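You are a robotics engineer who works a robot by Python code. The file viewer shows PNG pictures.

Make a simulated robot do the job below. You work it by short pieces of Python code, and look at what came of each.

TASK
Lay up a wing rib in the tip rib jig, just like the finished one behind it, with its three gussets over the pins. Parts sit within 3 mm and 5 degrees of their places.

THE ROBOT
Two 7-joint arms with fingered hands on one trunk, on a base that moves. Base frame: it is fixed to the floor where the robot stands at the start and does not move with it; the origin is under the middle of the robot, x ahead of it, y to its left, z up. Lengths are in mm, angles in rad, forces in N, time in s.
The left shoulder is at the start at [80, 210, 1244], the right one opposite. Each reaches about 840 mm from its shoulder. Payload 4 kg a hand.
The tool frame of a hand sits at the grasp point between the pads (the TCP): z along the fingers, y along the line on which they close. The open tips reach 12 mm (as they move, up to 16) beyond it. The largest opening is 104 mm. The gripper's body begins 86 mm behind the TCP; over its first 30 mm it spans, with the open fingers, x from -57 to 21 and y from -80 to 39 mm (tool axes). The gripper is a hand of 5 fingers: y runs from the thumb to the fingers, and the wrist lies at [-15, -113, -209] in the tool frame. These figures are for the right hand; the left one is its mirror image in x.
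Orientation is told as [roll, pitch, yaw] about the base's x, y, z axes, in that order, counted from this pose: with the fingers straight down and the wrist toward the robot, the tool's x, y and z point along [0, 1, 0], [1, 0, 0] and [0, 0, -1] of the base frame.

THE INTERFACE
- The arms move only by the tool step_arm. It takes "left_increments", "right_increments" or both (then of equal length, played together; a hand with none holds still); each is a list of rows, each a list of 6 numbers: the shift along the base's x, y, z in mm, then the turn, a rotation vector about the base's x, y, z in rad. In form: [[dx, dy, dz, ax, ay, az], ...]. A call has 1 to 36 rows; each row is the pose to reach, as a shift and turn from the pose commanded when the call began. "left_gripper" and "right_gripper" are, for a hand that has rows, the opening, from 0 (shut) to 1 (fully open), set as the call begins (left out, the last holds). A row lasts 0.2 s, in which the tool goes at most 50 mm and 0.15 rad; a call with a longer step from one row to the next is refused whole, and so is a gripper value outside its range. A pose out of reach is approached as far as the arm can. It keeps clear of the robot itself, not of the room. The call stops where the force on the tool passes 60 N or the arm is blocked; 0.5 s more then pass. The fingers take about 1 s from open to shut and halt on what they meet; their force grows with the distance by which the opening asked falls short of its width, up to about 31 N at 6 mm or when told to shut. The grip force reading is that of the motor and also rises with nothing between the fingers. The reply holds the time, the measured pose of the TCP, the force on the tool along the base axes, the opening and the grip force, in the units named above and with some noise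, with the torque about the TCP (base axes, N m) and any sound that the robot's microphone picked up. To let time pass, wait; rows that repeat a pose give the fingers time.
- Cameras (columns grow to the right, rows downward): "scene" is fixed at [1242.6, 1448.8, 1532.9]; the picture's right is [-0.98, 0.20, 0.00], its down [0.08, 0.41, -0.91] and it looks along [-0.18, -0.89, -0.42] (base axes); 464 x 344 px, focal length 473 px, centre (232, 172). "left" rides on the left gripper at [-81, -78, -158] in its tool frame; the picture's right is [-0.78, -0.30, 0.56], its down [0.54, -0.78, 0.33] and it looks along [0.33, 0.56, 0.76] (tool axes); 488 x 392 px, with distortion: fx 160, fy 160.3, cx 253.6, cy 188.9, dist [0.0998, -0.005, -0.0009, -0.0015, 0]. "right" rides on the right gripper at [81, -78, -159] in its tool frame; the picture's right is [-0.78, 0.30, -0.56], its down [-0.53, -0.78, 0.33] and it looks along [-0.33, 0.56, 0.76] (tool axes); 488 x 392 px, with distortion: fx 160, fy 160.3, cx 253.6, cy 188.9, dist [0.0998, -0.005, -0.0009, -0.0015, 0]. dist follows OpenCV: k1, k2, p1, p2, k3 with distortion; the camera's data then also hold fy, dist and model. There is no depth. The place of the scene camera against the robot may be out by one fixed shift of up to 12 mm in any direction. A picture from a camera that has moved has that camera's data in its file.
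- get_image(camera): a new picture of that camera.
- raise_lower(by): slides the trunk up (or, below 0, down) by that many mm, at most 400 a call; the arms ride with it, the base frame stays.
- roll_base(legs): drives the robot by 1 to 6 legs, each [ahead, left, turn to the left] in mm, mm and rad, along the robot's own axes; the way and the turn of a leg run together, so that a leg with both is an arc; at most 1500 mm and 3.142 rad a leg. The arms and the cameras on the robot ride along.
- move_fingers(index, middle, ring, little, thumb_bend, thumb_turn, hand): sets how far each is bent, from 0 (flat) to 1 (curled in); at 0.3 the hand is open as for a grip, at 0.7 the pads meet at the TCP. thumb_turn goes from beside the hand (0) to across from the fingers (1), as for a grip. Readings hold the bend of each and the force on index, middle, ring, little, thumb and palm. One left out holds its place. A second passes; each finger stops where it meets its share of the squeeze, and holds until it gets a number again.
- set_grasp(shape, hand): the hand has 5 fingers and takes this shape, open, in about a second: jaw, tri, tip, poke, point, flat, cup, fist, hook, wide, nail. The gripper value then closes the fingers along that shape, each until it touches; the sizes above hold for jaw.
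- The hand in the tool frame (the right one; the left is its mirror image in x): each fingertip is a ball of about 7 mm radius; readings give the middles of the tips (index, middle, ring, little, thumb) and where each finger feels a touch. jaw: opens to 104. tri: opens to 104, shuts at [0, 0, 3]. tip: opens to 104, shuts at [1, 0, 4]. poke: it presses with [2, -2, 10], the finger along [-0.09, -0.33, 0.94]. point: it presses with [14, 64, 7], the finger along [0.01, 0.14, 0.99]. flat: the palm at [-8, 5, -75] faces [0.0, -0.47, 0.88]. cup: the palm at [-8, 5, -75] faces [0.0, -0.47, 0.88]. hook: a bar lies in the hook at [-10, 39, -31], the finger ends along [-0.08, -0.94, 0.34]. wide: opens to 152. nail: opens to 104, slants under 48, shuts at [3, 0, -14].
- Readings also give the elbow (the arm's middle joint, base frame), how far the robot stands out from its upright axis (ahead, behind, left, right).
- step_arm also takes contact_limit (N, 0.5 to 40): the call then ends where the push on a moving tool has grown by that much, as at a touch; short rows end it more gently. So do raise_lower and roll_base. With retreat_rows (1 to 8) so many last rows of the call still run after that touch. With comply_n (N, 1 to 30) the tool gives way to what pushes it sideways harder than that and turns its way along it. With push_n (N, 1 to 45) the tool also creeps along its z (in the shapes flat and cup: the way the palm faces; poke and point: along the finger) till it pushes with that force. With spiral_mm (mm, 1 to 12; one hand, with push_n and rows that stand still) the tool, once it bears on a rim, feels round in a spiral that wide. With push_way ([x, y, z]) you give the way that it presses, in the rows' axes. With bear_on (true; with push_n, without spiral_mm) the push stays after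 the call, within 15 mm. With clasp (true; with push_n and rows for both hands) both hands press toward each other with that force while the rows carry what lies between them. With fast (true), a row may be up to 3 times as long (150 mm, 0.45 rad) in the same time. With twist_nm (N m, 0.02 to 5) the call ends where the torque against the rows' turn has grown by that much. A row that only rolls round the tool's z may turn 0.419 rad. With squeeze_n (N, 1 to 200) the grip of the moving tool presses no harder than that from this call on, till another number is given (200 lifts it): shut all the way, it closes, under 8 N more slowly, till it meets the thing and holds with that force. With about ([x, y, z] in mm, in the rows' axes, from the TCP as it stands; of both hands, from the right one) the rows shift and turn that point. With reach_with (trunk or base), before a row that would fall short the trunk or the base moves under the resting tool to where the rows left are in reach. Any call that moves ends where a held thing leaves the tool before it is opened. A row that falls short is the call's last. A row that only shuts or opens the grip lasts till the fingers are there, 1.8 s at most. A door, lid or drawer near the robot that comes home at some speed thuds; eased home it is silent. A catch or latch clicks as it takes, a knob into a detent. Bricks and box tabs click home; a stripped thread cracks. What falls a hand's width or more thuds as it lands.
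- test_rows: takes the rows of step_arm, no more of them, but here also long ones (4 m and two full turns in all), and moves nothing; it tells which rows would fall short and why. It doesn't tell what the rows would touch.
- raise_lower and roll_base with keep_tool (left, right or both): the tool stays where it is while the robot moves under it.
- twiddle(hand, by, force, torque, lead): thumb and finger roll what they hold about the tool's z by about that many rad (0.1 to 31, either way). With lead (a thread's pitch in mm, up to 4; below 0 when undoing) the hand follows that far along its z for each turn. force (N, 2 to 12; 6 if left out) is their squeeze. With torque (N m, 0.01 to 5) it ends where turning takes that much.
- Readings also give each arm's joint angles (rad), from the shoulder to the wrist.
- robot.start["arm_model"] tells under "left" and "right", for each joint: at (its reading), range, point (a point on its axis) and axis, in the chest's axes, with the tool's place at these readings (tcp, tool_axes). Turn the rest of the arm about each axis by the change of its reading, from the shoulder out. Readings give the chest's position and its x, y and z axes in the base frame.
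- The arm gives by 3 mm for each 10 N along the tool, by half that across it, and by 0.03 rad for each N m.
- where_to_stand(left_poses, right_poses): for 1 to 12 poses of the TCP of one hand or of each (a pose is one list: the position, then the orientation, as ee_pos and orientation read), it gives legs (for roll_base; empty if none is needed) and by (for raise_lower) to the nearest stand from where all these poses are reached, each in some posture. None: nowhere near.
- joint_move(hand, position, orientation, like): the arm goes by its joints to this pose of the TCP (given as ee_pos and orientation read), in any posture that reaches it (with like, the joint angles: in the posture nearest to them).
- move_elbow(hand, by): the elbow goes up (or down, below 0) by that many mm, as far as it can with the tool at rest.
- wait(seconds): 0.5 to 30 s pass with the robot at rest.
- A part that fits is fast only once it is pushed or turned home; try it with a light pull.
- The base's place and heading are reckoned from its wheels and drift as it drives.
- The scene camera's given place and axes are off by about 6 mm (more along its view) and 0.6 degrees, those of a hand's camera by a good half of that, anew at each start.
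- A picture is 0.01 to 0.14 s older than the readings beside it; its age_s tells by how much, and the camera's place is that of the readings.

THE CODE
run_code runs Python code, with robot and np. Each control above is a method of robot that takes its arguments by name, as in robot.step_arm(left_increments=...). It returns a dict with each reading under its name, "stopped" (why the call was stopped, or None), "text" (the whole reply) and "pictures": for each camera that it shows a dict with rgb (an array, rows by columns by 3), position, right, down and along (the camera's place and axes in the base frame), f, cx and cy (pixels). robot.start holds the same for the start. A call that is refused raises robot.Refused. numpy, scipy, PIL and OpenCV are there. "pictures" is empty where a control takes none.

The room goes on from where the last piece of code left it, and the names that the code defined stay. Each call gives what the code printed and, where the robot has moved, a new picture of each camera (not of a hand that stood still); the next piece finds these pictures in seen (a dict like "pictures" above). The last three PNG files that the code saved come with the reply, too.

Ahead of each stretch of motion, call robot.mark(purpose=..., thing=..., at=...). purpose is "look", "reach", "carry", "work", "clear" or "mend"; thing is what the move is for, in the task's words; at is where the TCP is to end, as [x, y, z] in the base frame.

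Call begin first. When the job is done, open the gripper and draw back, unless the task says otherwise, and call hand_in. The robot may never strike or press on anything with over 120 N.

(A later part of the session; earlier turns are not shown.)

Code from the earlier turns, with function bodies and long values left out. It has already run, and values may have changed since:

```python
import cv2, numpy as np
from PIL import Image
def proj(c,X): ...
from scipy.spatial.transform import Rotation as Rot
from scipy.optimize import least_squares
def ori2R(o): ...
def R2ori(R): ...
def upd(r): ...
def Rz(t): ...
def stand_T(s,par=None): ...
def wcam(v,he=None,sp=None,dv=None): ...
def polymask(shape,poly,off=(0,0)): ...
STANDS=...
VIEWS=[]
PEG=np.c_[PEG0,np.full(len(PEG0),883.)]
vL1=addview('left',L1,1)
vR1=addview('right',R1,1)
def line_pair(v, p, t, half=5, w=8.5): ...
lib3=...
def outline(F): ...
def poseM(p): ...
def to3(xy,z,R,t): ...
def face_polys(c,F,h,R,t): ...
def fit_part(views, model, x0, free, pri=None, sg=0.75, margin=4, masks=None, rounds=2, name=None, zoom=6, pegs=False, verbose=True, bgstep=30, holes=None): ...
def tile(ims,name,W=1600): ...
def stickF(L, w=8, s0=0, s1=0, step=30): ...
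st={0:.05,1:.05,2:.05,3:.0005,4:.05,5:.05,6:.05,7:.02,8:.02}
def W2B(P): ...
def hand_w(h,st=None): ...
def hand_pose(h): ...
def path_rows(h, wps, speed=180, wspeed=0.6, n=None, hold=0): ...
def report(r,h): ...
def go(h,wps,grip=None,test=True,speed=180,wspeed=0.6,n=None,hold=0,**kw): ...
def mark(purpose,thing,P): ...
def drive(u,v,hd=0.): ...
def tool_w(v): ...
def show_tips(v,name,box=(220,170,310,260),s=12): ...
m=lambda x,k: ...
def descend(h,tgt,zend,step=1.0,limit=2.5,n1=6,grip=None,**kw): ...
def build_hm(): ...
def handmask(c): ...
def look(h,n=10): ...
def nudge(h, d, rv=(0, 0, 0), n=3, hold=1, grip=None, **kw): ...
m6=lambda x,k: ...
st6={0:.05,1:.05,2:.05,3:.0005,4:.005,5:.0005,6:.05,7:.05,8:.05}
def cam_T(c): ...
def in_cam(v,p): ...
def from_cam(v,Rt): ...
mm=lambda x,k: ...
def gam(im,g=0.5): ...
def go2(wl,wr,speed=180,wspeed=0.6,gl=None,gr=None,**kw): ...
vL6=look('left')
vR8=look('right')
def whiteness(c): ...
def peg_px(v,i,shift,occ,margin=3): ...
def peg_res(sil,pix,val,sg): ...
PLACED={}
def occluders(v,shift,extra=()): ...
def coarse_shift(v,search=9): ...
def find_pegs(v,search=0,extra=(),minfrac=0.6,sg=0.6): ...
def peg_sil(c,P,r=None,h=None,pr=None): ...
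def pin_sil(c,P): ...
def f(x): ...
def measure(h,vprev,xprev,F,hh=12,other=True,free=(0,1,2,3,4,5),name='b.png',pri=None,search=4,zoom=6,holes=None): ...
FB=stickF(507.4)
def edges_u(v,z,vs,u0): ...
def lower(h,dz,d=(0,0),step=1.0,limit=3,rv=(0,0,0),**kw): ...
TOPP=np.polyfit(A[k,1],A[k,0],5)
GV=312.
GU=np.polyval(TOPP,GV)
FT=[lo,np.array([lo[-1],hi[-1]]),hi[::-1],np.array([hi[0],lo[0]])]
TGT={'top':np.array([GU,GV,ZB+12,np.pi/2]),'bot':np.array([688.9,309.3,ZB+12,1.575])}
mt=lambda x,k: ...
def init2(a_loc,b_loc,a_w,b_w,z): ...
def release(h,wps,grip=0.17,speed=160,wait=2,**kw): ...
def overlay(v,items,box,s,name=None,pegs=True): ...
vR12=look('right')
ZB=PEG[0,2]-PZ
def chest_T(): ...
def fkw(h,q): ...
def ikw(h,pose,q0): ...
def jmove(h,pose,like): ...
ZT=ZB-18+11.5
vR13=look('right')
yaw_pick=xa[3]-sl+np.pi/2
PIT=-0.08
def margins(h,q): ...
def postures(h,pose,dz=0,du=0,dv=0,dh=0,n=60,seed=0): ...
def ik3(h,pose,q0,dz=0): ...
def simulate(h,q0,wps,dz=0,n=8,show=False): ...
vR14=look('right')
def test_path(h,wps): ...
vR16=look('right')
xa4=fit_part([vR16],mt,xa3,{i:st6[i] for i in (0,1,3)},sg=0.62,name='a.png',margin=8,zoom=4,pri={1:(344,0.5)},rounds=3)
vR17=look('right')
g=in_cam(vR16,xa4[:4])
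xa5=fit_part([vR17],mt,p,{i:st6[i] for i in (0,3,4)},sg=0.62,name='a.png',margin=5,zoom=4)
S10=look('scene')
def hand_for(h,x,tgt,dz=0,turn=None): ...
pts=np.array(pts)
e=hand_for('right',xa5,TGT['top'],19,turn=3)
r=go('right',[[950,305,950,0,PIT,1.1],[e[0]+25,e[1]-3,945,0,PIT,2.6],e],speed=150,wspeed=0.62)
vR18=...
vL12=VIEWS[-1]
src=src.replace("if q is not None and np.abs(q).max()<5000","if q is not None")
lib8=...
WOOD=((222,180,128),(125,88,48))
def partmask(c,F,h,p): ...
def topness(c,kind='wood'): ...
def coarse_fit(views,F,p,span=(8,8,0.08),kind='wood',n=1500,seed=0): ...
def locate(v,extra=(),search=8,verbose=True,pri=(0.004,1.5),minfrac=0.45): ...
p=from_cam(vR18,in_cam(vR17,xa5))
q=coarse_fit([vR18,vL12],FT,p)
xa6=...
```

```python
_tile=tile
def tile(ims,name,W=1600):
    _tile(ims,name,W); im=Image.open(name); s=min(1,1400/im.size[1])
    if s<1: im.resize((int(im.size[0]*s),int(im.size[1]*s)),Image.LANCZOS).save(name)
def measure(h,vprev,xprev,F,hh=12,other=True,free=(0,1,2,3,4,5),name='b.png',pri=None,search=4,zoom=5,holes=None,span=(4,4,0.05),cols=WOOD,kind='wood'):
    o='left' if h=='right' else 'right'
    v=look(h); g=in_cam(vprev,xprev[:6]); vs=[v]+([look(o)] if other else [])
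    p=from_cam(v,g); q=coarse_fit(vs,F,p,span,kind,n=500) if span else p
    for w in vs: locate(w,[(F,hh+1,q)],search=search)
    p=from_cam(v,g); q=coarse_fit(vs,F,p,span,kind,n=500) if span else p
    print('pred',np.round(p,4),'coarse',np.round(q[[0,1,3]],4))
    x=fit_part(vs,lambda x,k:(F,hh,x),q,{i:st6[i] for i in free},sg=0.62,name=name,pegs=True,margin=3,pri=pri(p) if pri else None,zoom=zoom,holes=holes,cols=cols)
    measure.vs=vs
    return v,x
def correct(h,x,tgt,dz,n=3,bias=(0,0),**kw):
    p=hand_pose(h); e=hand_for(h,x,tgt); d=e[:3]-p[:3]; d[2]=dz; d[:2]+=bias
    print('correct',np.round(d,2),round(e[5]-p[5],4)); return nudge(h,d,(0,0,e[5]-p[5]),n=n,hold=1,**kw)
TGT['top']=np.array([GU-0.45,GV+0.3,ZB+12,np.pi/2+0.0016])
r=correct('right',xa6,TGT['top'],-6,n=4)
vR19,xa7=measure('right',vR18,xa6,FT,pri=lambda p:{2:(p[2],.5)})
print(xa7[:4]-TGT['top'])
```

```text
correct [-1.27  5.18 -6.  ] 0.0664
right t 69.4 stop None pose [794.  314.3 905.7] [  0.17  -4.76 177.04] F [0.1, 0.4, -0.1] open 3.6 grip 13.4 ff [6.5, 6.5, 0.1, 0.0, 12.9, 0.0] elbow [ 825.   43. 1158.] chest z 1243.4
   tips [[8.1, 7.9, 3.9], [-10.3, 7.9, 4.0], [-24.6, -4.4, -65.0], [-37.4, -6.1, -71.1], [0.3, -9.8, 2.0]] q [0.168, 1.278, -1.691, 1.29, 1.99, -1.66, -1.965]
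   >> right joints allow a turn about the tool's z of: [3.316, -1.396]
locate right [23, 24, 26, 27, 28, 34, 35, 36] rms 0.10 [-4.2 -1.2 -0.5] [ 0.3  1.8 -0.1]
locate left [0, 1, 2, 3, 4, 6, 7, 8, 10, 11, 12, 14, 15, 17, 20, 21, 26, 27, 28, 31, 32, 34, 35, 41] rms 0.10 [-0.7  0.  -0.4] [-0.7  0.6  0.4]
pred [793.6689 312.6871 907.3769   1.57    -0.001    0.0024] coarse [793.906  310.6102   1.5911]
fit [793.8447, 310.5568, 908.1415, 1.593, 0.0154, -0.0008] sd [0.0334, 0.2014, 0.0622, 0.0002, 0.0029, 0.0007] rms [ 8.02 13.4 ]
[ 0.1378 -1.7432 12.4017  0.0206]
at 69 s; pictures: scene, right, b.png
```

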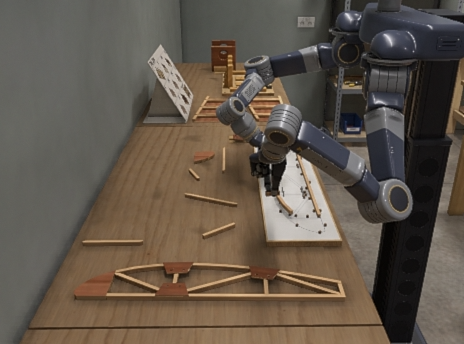

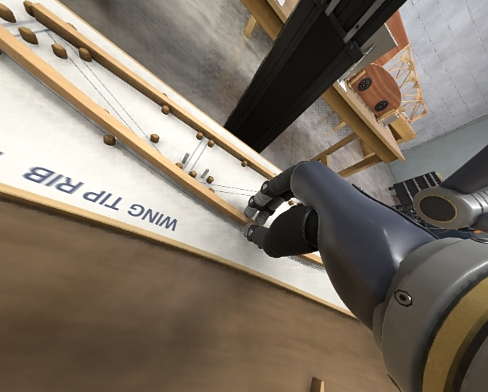

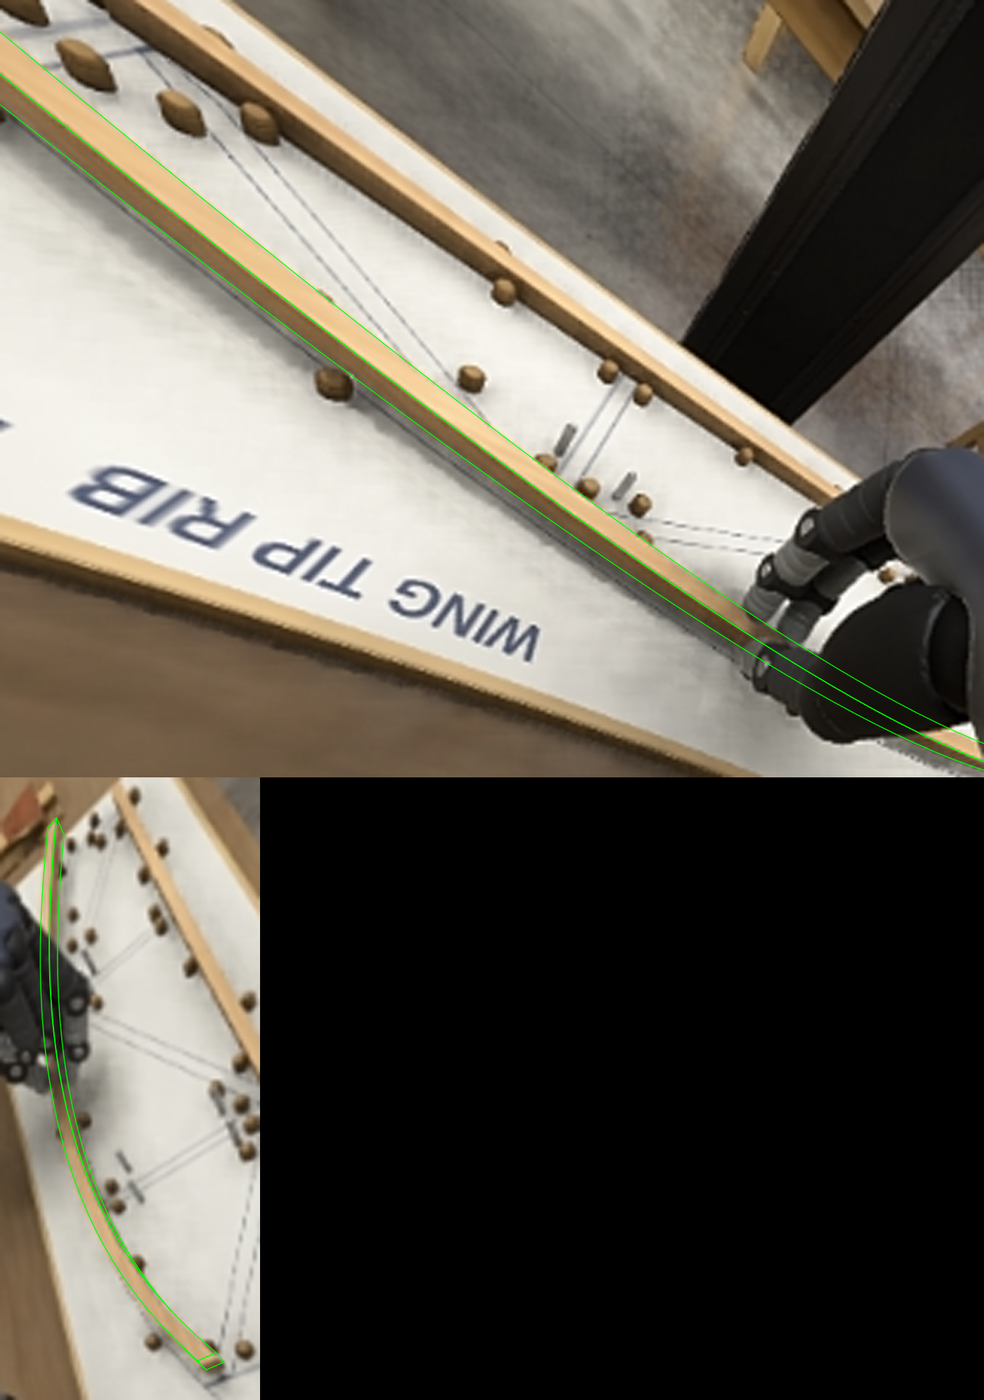

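```python
r=correct('right',xa7,TGT['top'],-2,n=6)
vR20,xa8=measure('right',vR19,xa7,FT,pri=lambda p:{2:(p[2],.5)},search=0)
print(xa8[:4]-TGT['top'])
```

```text
correct [-0.06  1.74 -2.  ] -0.0206
right t 70.9 stop None pose [794.3 314.4 904. ] [  0.34  -4.87 176.01] F [0.7, 0.2, -1.0] open 3.6 grip 14.8 ff [6.5, 6.4, 0.0, 0.1, 12.9, 0.1] elbow [ 825.   44. 1155.] chest z 1243.4
   tips [[8.1, 7.9, 3.9], [-10.3, 7.9, 4.0], [-24.6, -4.4, -65.0], [-37.4, -6.1, -71.1], [0.3, -9.8, 2.0]] q [0.169, 1.271, -1.689, 1.285, 1.988, -1.653, -1.957]
   >> right joints allow a turn about the tool's z of: [3.316, -1.396]
locate right [23, 24, 26, 27, 28, 30, 34, 35, 36] rms 0.11 [-2.8 -0.2  1.1] [-0.2  2.4 -0.7]
locate left [0, 1, 2, 3, 4, 5, 6, 7, 8, 9, 10, 11, 12, 14, 15, 17, 20, 21, 26, 27, 28, 31, 32, 34, 35, 41] rms 0.10 [-1.2 -1.  -0.3] [-0.8  0.7  0.4]
pred [794.6015 311.5281 906.5385   1.5744   0.0183   0.    ] coarse [794.7344 313.4374   1.5776]
fit [794.4009, 313.7328, 905.8975, 1.578, 0.0267, -0.0009] sd [0.0317, 0.1758, 0.0567, 0.0002, 0.003, 0.0007] rms [ 7.95 15.25]
[ 0.694   1.4328 10.1577  0.0056]
at 71 s; pictures: scene, b.png
```

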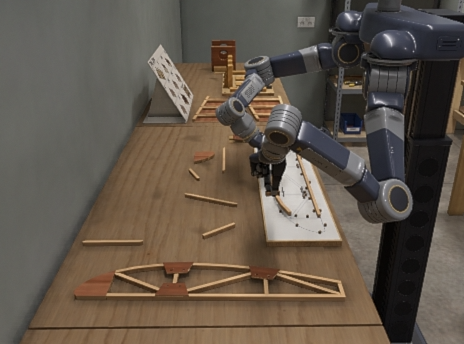

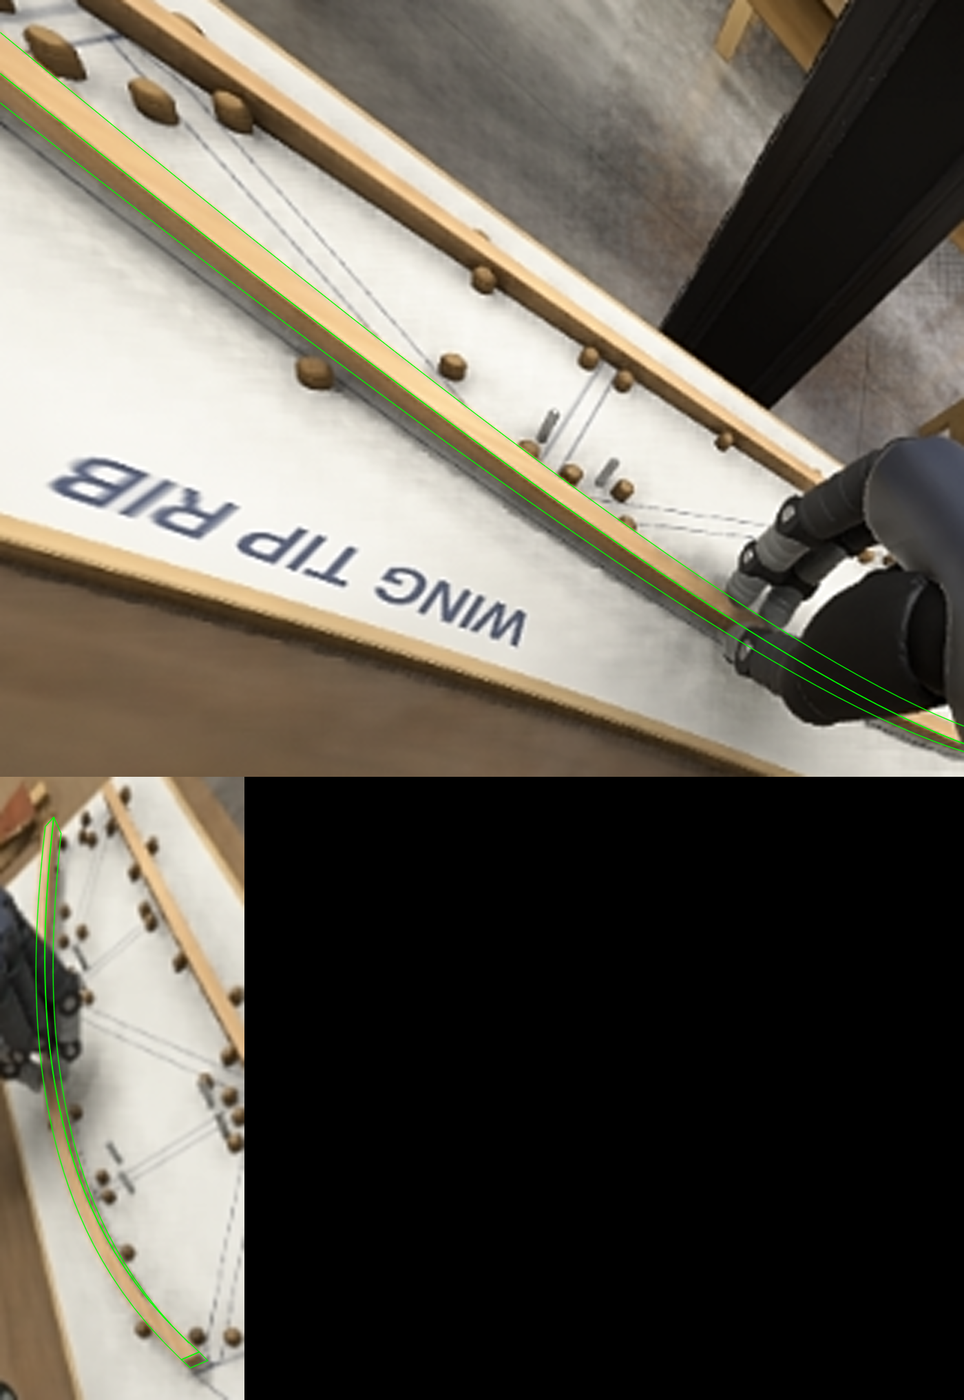

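```python
vL13=measure.vs[1]
def around(v,P,r=18): 
    uv=proj(wcam(v),np.array(P,float)).astype(int); H,W=v['cam']['rgb'].shape[:2]
    x0=int(np.clip(uv[0]-r,0,W-2*r)); y0=int(np.clip(uv[1]-r,0,H-2*r)); return (x0,y0,x0+2*r,y0+2*r)
a=overlay(vL13,[(FT,12,xa8)],around(vL13,[770,555,900]),20)
b=overlay(vR20,[(FT,12,xa8)],(0,0,72,72),10)
Image.fromarray(np.vstack([a,b])).save('a.png')
```

```text
at 71 s; pictures: a.png
```

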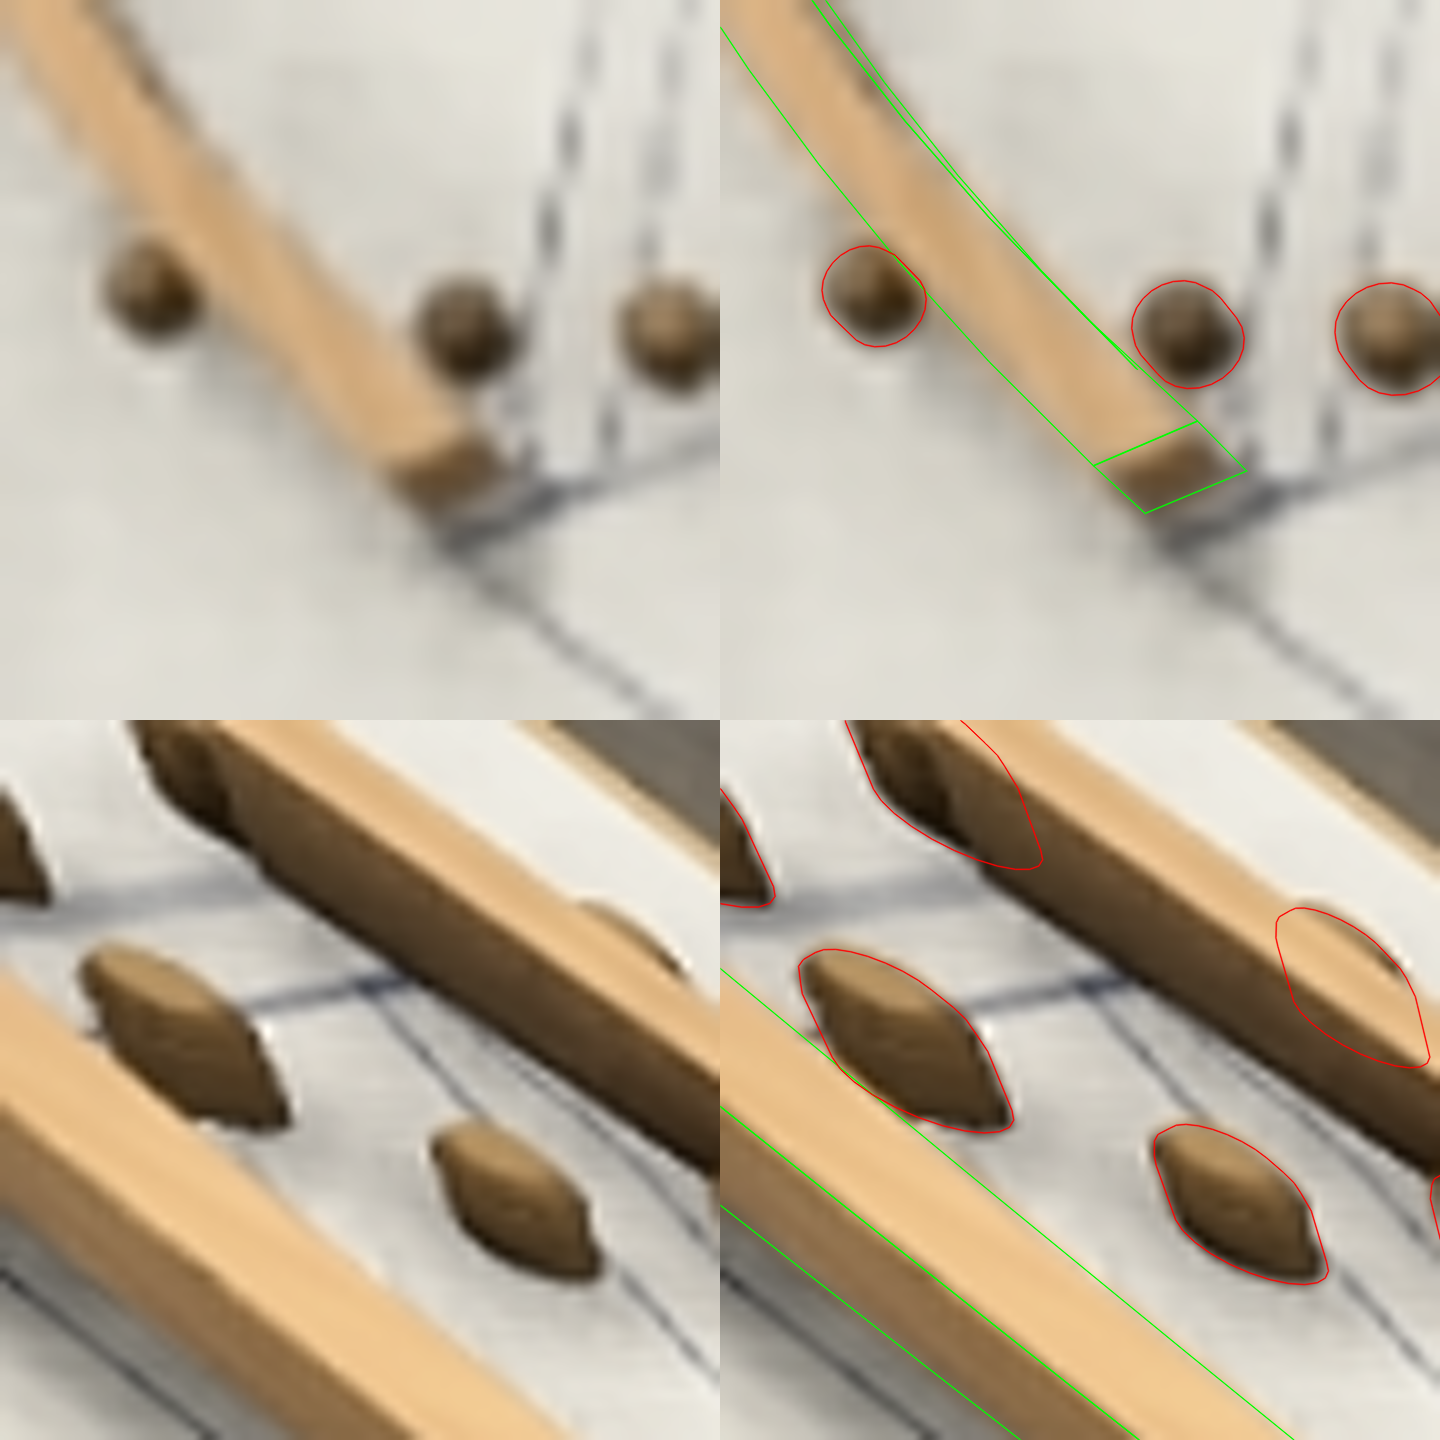

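```python
r=lower('right',15,(-0.6,-1.0),rv=(0,0,-0.005),step=0.8)
vR21,xa9=measure('right',vR20,xa8,FT,search=0,span=(2,2,0.02))
print(xa9[:4]-TGT['top'])
```

```text
right t 74.7 stop stopped in row 16 (right hand): the force on the tool changed by as much as was asked; the commanded pose now lies on the row's line, as far along as the tool got pose [793.1 314.4 892.7] [  0.34  -4.87 176.01] F [0.6, 0.3, 2.3] open 3.6 grip 14.1 ff [6.7, 6.5, 0.1, 0.1, 13.3, 0.1] elbow [ 823.   41. 1149.] chest z 1243.4
   tips [[8.1, 7.9, 3.9], [-10.3, 7.9, 4.0], [-24.6, -4.4, -65.0], [-37.4, -6.1, -71.1], [0.3, -9.8, 2.0]] q [0.169, 1.248, -1.698, 1.272, 1.969, -1.642, -1.97]
   >> right joints allow a turn about the tool's z of: [3.316, -1.396]
   >> stopped in row 16 (right hand): the force on the tool changed by as much as was asked; the commanded pose now lies on the row's line, as far along as the tool got
[[8.9, 3.5, 1.9], [-10.4, 3.2, 2.9], None, None, [0.2, -5.2, 3.0]] [-0.02, 0.02, -0.03]
locate right [22, 23, 24, 26, 27, 28, 30, 34, 35] rms 0.10 [-3.  -0.5  2.2] [-0.2  2.3 -0.6]
locate left [0, 1, 2, 3, 4, 5, 6, 7, 8, 9, 10, 11, 14, 15, 17, 20, 21, 26, 27, 28, 34, 35, 41] rms 0.08 [-1.2 -0.7 -0.4] [-0.8  0.6  0.4]
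pred [793.1753 312.9938 894.9359   1.5786   0.0271  -0.0008] coarse [793.5462 312.2821   1.5742]
fit [793.4186, 312.6252, 895.1752, 1.5756, -0.0089, 0.0023] sd [0.0263, 0.0811, 0.0458, 0.0001, 0.0011, 0.0003] rms [ 9.58 15.27]
[-0.2883  0.3252 -0.5646  0.0032]
at 75 s; pictures: scene, right, b.png
```

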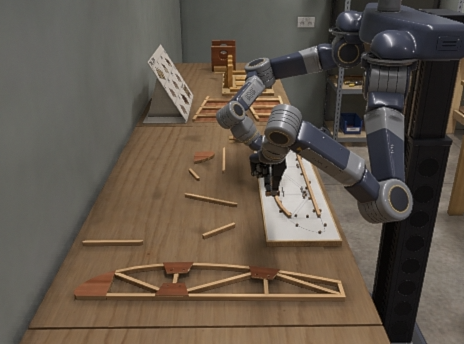

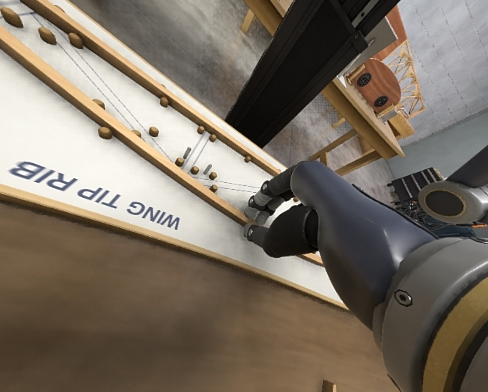

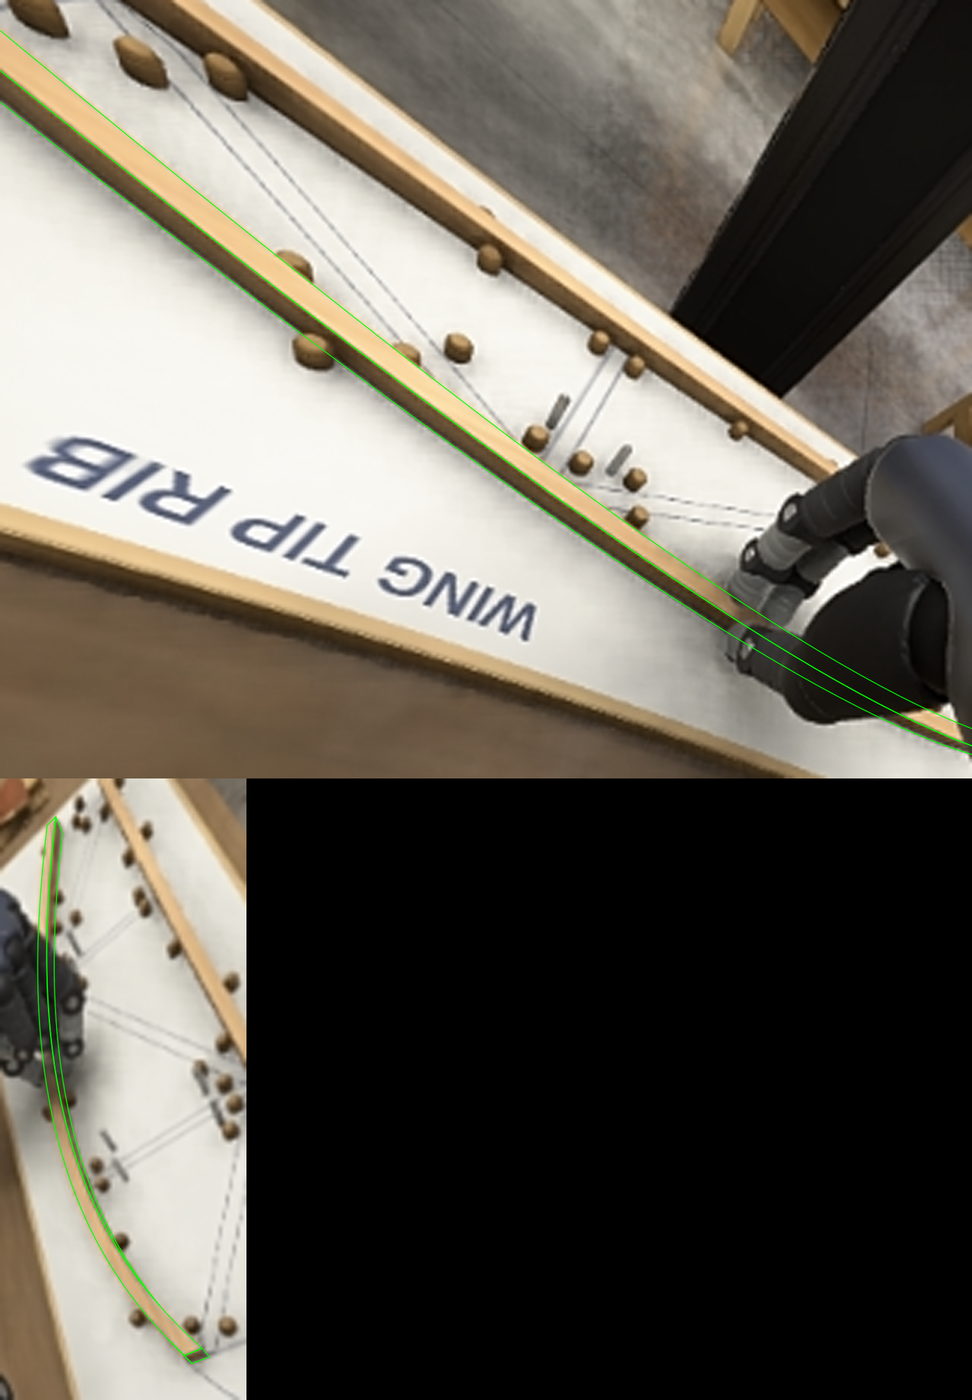

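```python
PLACED['top']=(FT,12,np.array([793.5,312.5,ZB+12,1.574]))
xp2=fit_part([vR13,vR14,vR17],mm,[1048,252,ZT,-1.14,81,8,12,0,0],{i:st[i] for i in (0,1,3,4,7,8)},sg=0.62,name='a.png',zoom=8)
p=hand_pose('right'); mark('clear','top cap strip',p+[0,0,40,0,0,0])
yp=xp2[3]+np.pi/2; ax=np.array([np.cos(yp+np.pi/2),np.sin(yp+np.pi/2)])   # tool x
G=xp2[:2]+4*ax
r=release('right',[p+[0,0,25,0,0,0],[900,280,960,0,PIT,2.0]],grip=0.19,wspeed=0.65)
mark('reach','rear post',[G[0],G[1],874])
r=go('right',[[G[0]-15,G[1],940,0,PIT,yp+0.3],[G[0],G[1],900,0,PIT,yp]],wspeed=0.65)
vR22=look('right')
xq=fit_part([vR22],mm,xp2,{i:st[i] for i in (0,1,3)},sg=0.62,name='b.png',zoom=10); print(G,tool_w(vR22)[0])
```

```text
fit [1046.5965, 251.8951, 877.2398, -1.1396, 81.1912, 8.0, 12.0, -0.0083, -0.0417] sd [0.0316, 0.0644, 0.0006, 0.1394, 0.02, 0.0529] rms [16.8   6.76 15.61]
right t 80.0 stop None pose [903.  277.  959.9] [ -0.17  -4.24 114.36] F [0.1, -0.8, 0.2] open 20.2 grip 0.0 ff [0.0, 0.1, 0.1, 0.0, 0.0, 0.0] elbow [ 776.  -68. 1169.] chest z 1241.5
   tips [[8.5, 16.5, 3.9], [-9.5, 16.1, 3.9], [-24.3, -6.4, -55.6], [-35.7, -9.3, -61.7], [-0.4, -18.0, 2.7]] q [0.579, 1.319, -1.562, 1.389, 2.009, -1.288, -1.302]
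   >> right joints allow a turn about the tool's z of: [3.665, -2.094]
right t 83.7 stop None pose [1044.3  259.   899.2] [ 0.11 -4.7  24.63] F [0.0, -0.5, 0.1] open 20.2 grip 0.2 ff [0.0, 0.0, 0.1, 0.0, 0.0, 0.1] elbow [ 784.  -64. 1179.] chest z 1245.1
   tips [[8.5, 16.5, 3.9], [-9.5, 16.1, 3.9], [-24.3, -6.4, -55.6], [-35.7, -9.3, -61.7], [-0.4, -18.0, 2.7]] q [0.553, 1.337, -1.841, 1.461, 0.806, -0.705, 0.859]
   >> right joints allow a turn about the tool's z of: [2.443, -0.175]
fit [1049.2427, 252.9772, 877.2398, -1.1328, 81.1912, 8.0, 12.0, -0.0083, -0.0417] sd [0.055, 0.0738, 0.0017] rms [6.87]
[1044.9248  255.529 ] [1044.317   259.0243  899.2   ]
at 84 s; pictures: scene, right, a.png, b.png
```

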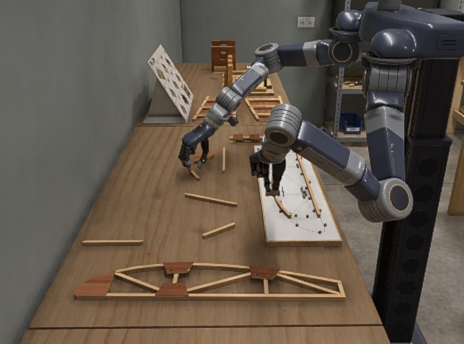

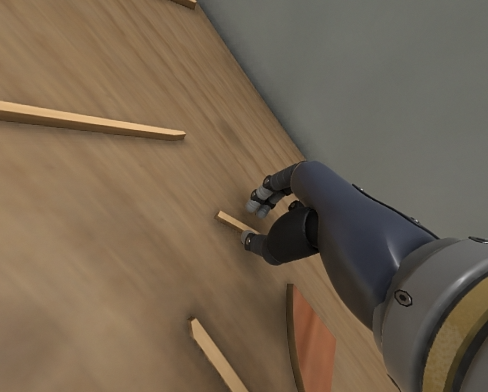

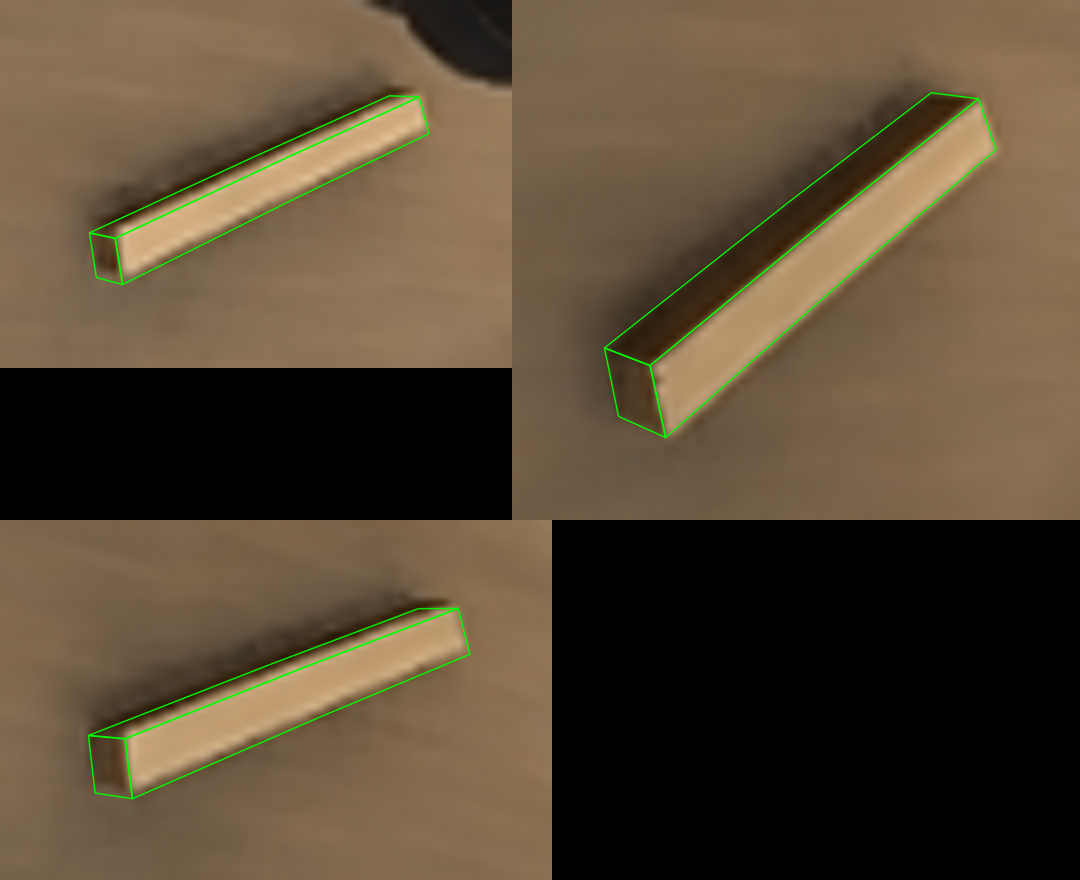

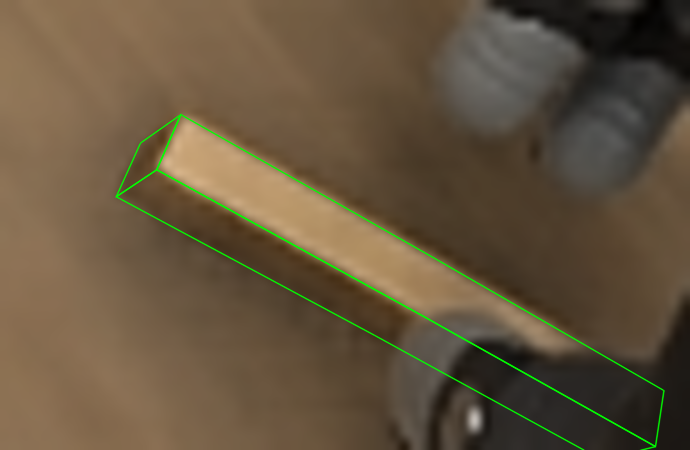

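```python
def pick(h,G,yaw,F,x,squeeze=12,up=1.2,z1=878,hh=12,n1=4,name='a.png',loc=None,ztouch=865,free=(0,1,3),cols=None):
    # G: grip point in the part frame
    def gw(x): return (Rz(x[3])@np.r_[G,0])[:2]+np.array(x[:2])
    g=gw(x); r=descend(h,[g[0],g[1],z1,0,PIT,yaw],ztouch,n1=n1)
    v=look(h); x=fit_part([v],lambda x,k:(F,hh,x),x[:4],{i:st6[i] for i in free},sg=0.62,margin=4,name='c.png',zoom=8,cols=cols)
    d=gw(x)-hand_pose(h)[:2]; print('offset',np.round(d,1))
    if not r['stopped'] or np.abs(d).max()>5 or hand_pose(h)[2]>z1-1.5: print('CHECK'); return v,x
    r=nudge(h,[d[0]*0.7,d[1]*0.7,up],n=1,hold=4,grip=0,squeeze_n=squeeze); print(r.get(h+'_touch'))
    v=look(h); x=fit_part([v],lambda x,k:(F,hh,x),x[:4],{i:st6[i] for i in free},sg=0.62,margin=4,name=name,zoom=8,cols=cols)
    return v,x
FP2=stickF(81.0)
xq=np.r_[xq[:3],xq[3]]
vR23,xq2=pick('right',(-4.5,0),yp,FP2,xq)
```

```text
right t 86.7 stop stopped in row 12 (right hand): the force on the tool changed by as much as was asked; the commanded pose now lies on the row's line, as far along as the tool got pose [1044.8  255.7  873.9] [-0.   -4.7  24.63] F [0.0, -0.6, -0.5] open 20.0 grip 0.1 ff [0.0, 0.0, 0.1, 0.0, 0.4, 0.0] elbow [ 781.  -58. 1165.] chest z 1244.3
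   tips [[8.5, 16.5, 3.9], [-9.5, 16.1, 3.9], [-24.3, -6.4, -55.6], [-35.7, -9.3, -61.7], [-0.2, -17.1, 3.4]] q [0.548, 1.279, -1.857, 1.408, 0.759, -0.667, 0.85]
   >> right joints allow a turn about the tool's z of: [2.443, -0.175]
   >> stopped in row 12 (right hand): the force on the tool changed by as much as was asked; the commanded pose now lies on the row's line, as far along as the tool got
fit [1047.3154, 254.0371, 877.2398, -1.1353] sd [0.0407, 0.0538, 0.0014] rms [7.78]
offset [0.7 2.4]
right t 88.2 stop None pose [1046.4  258.2  875.2] [-0.   -4.7  24.63] F [-0.3, -0.3, 0.2] open 2.9 grip 12.3 ff [5.1, 5.9, 0.0, 0.0, 10.9, 0.1] elbow [ 784.  -60. 1164.] chest z 1244.3
   tips [[8.1, 9.8, 3.9], [-8.4, 7.3, 4.6], [-25.5, -7.7, -59.5], [-36.8, -7.4, -65.8], [0.2, -8.9, 2.6]] q [0.543, 1.279, -1.855, 1.408, 0.757, -0.67, 0.853]
   >> right joints allow a turn about the tool's z of: [2.443, -0.175]
[[8.2, 3.6, 4.0], [-8.3, 3.5, 3.5], None, None, [-0.2, -4.4, 3.3]]
fit [1048.2778, 254.2824, 877.2398, -1.2087] sd [0.1101, 0.0681, 0.0038] rms [5.9]
at 88 s; pictures: scene, right, c.png, a.png
```

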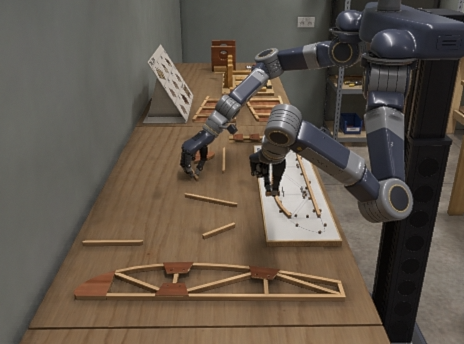

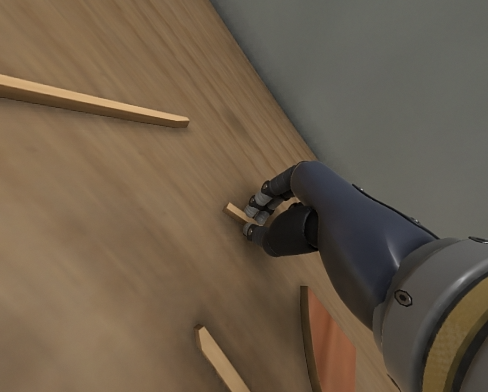

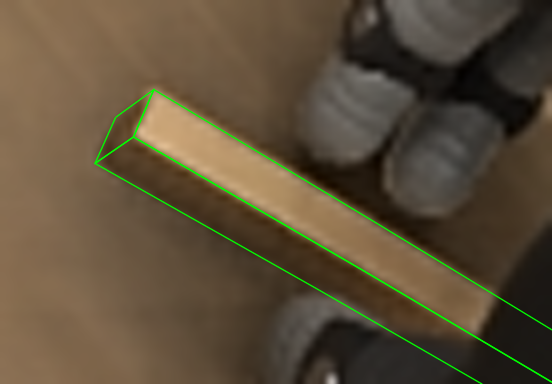

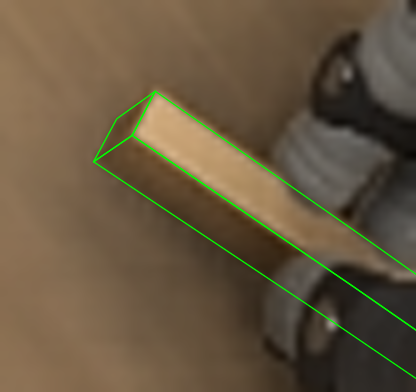

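```python
lib9=r'''
def pad6(x): x=np.array(x,float); return np.r_[x,np.zeros(6-len(x))] if len(x)<6 else x[:6]
def hand_at(h,x,tgt,turn=0.):
    p=hand_pose(h); Rh=ori2R(p[3:]); R0,t0=poseM(pad6(x)); R1,t1=poseM(pad6(tgt)); D=R1@R0.T
    o=R2ori(D@Rh); o[2]+=2*np.pi*np.round((p[5]+turn-o[2])/(2*np.pi))
    return np.r_[t1+D@(p[:3]-t0),o]
def part_rows(h,x,poses):
    p=hand_pose(h); Rs,_=stand_T(len(STANDS)-1); R0=ori2R(p[3:]); rows=[]
    for q in poses:
        e=hand_at(h,x,q); rows.append(np.round(np.r_[Rs.T@(e[:3]-p[:3]),Rot.from_matrix(Rs.T@ori2R(e[3:])@R0.T@Rs).as_rotvec()],5).tolist())
    return rows
def lerp(a,b,n): return [pad6(a)+(pad6(b)-pad6(a))*k/n for k in range(1,n+1)]
def move_part(h,x,poses,hold=0,**kw):
    rows=part_rows(h,x,poses); rows+=rows[-1:]*hold
    r=upd(robot.step_arm(**{h+'_increments':rows},**kw)); report(r,h); print(r.get(h+'_touch'),r[h+'_ft_torque']); return r
def tilted(T,L,end,depth,ang,gap=0.):
    # pose with the end (+1/-1) low: its bottom edge `depth` below the caps' top and `gap` short of its place
    p=pad6(T).copy(); p[5]=end*ang; R,_=poseM(p); R0,t0=poseM(pad6(T))
    want=t0+R0@np.array([end*(L/2-gap),0,-depth]); p[:3]=want-R@np.array([end*L/2,0,-12.]); return p
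'''
exec(lib9)
print(np.round(PEG[[12,13,14,15,24,25,26,27,36,39],:2],1).tolist())
def cap_in(v):   # inner edges of the caps as placed
    s=np.polyval(np.polyder(TOPP),v-0.5); return 688.8+(309.4-v)*0.0042+4, np.polyval(TOPP,v-0.5)-0.6-(v-312)*0.0025-4*np.hypot(1,s)
for v_ in (56.3,218.3,427): print(v_,np.round(cap_in(v_),2),np.diff(cap_in(v_)))
a,b=cap_in(218.3); TGT['p2']=np.array([(a+b)/2,222.3,ZB+12,0.006])
hov=tilted(TGT['p2'],81,-1,-4,0.07,1.5); print(hov)
e=hand_at('right',xq2,hov,turn=1.2); p=hand_pose('right'); print(np.round(e,3))
mark('carry','rear post',e-[0,0,18,0,0,0])
mid=(p+e)/2; mid[2]=945
r=go('right',[p+[-3,0,22,0,0,0],mid,e+[8,0,25,0,0,0],e],speed=170)
vR24,xq3=measure('right',vR23,xq2,FP2,pri=lambda p:{2:(p[2],.3),4:(p[4],.01),5:(p[5],.003)},search=5,zoom=9,span=(3,3,0.06))
print(xq3-hov)
```

```text
[[704.7, 431.2], [704.8, 414.4], [784.8, 431.7], [784.9, 414.8], [762.2, 230.9], [762.4, 214.0], [701.7, 230.2], [701.8, 213.6], [718.9, 69.0], [712.1, 52.0]]
56.3 [693.86 731.35] [37.4863]
218.3 [693.18 774.79] [81.6076]
427 [692.31 793.29] [100.9848]
[734.5479 222.3034 914.5431   0.006    0.      -0.07  ]
[730.364 221.929 912.205  -0.07   -0.077   1.65 ]
right t 92.9 stop None pose [731.  222.2 912.2] [-4.13 -4.58 94.59] F [-0.2, 0.9, 0.1] open 2.3 grip 12.1 ff [5.3, 6.0, 0.0, 0.0, 11.2, 0.0] elbow [ 656. -170. 1244.] chest z 1248.8
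   tips [[8.1, 9.8, 3.9], [-8.1, 8.1, 4.2], [-25.3, -5.0, -65.5], [-37.1, -5.9, -70.8], [0.4, -9.6, 2.1]] q [1.126, 1.506, -2.22, 2.185, 1.667, -0.468, -0.904]
   >> right joints allow a turn about the tool's z of: [0.0, -4.189]
locate right [1, 2, 3, 4, 16, 20, 32, 33] rms 0.11 [-0.7 -0.8  0.3] [ 1.5  1.6 -1. ]
locate left [0, 1, 2, 3, 4, 5, 6, 7, 8, 9, 10, 11, 13, 14, 15, 17, 19, 20, 21, 41] rms 0.09 [-1.1 -1.5  0.5] [-0.3  0.6  0. ]
pred [734.453  222.6121 915.1019   0.0061   0.0022  -0.0715] coarse [729.6866 221.6736   0.0352]
fit [733.661, 222.8744, 916.4156, 0.0548, 0.0013, -0.0848] sd [0.0974, 0.1633, 0.1141, 0.0053, 0.0096, 0.0024] rms [41.24  9.92]
[-0.8869  0.571   1.8725  0.0488  0.0013 -0.0148]
at 93 s; pictures: scene, right, b.png
```

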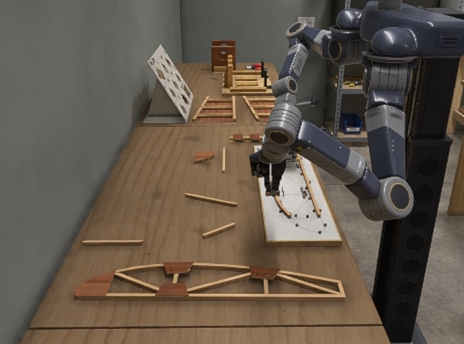

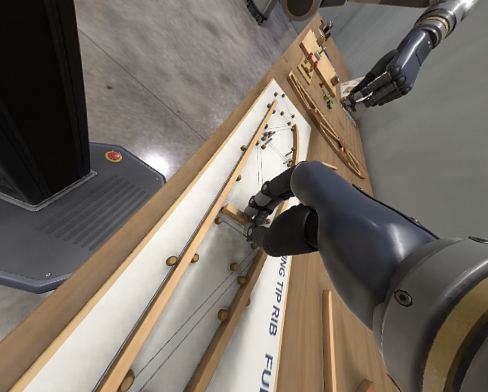

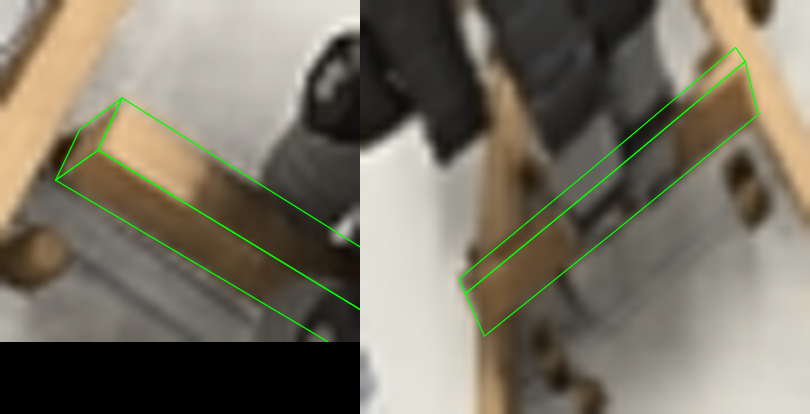

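```python
vL14=measure.vs[1]
p=from_cam(vR24,in_cam(vR23,xq2))
def gov(*a,**k): return gam(overlay(*a,**k),0.7)
a=gov(vR23,[(FP2,12,xq2)],(212,192,262,242),15,pegs=False); b=gov(vR24,[(FP2,12,p)],(212,192,262,242),15)
Image.fromarray(np.vstack([a,b])).save('a.png')
Image.fromarray(gov(vL14,[(FP2,12,p)],around(vL14,[734,222,910],24),16)).save('b.png')
```

```text
at 93 s; pictures: a.png, b.png
```

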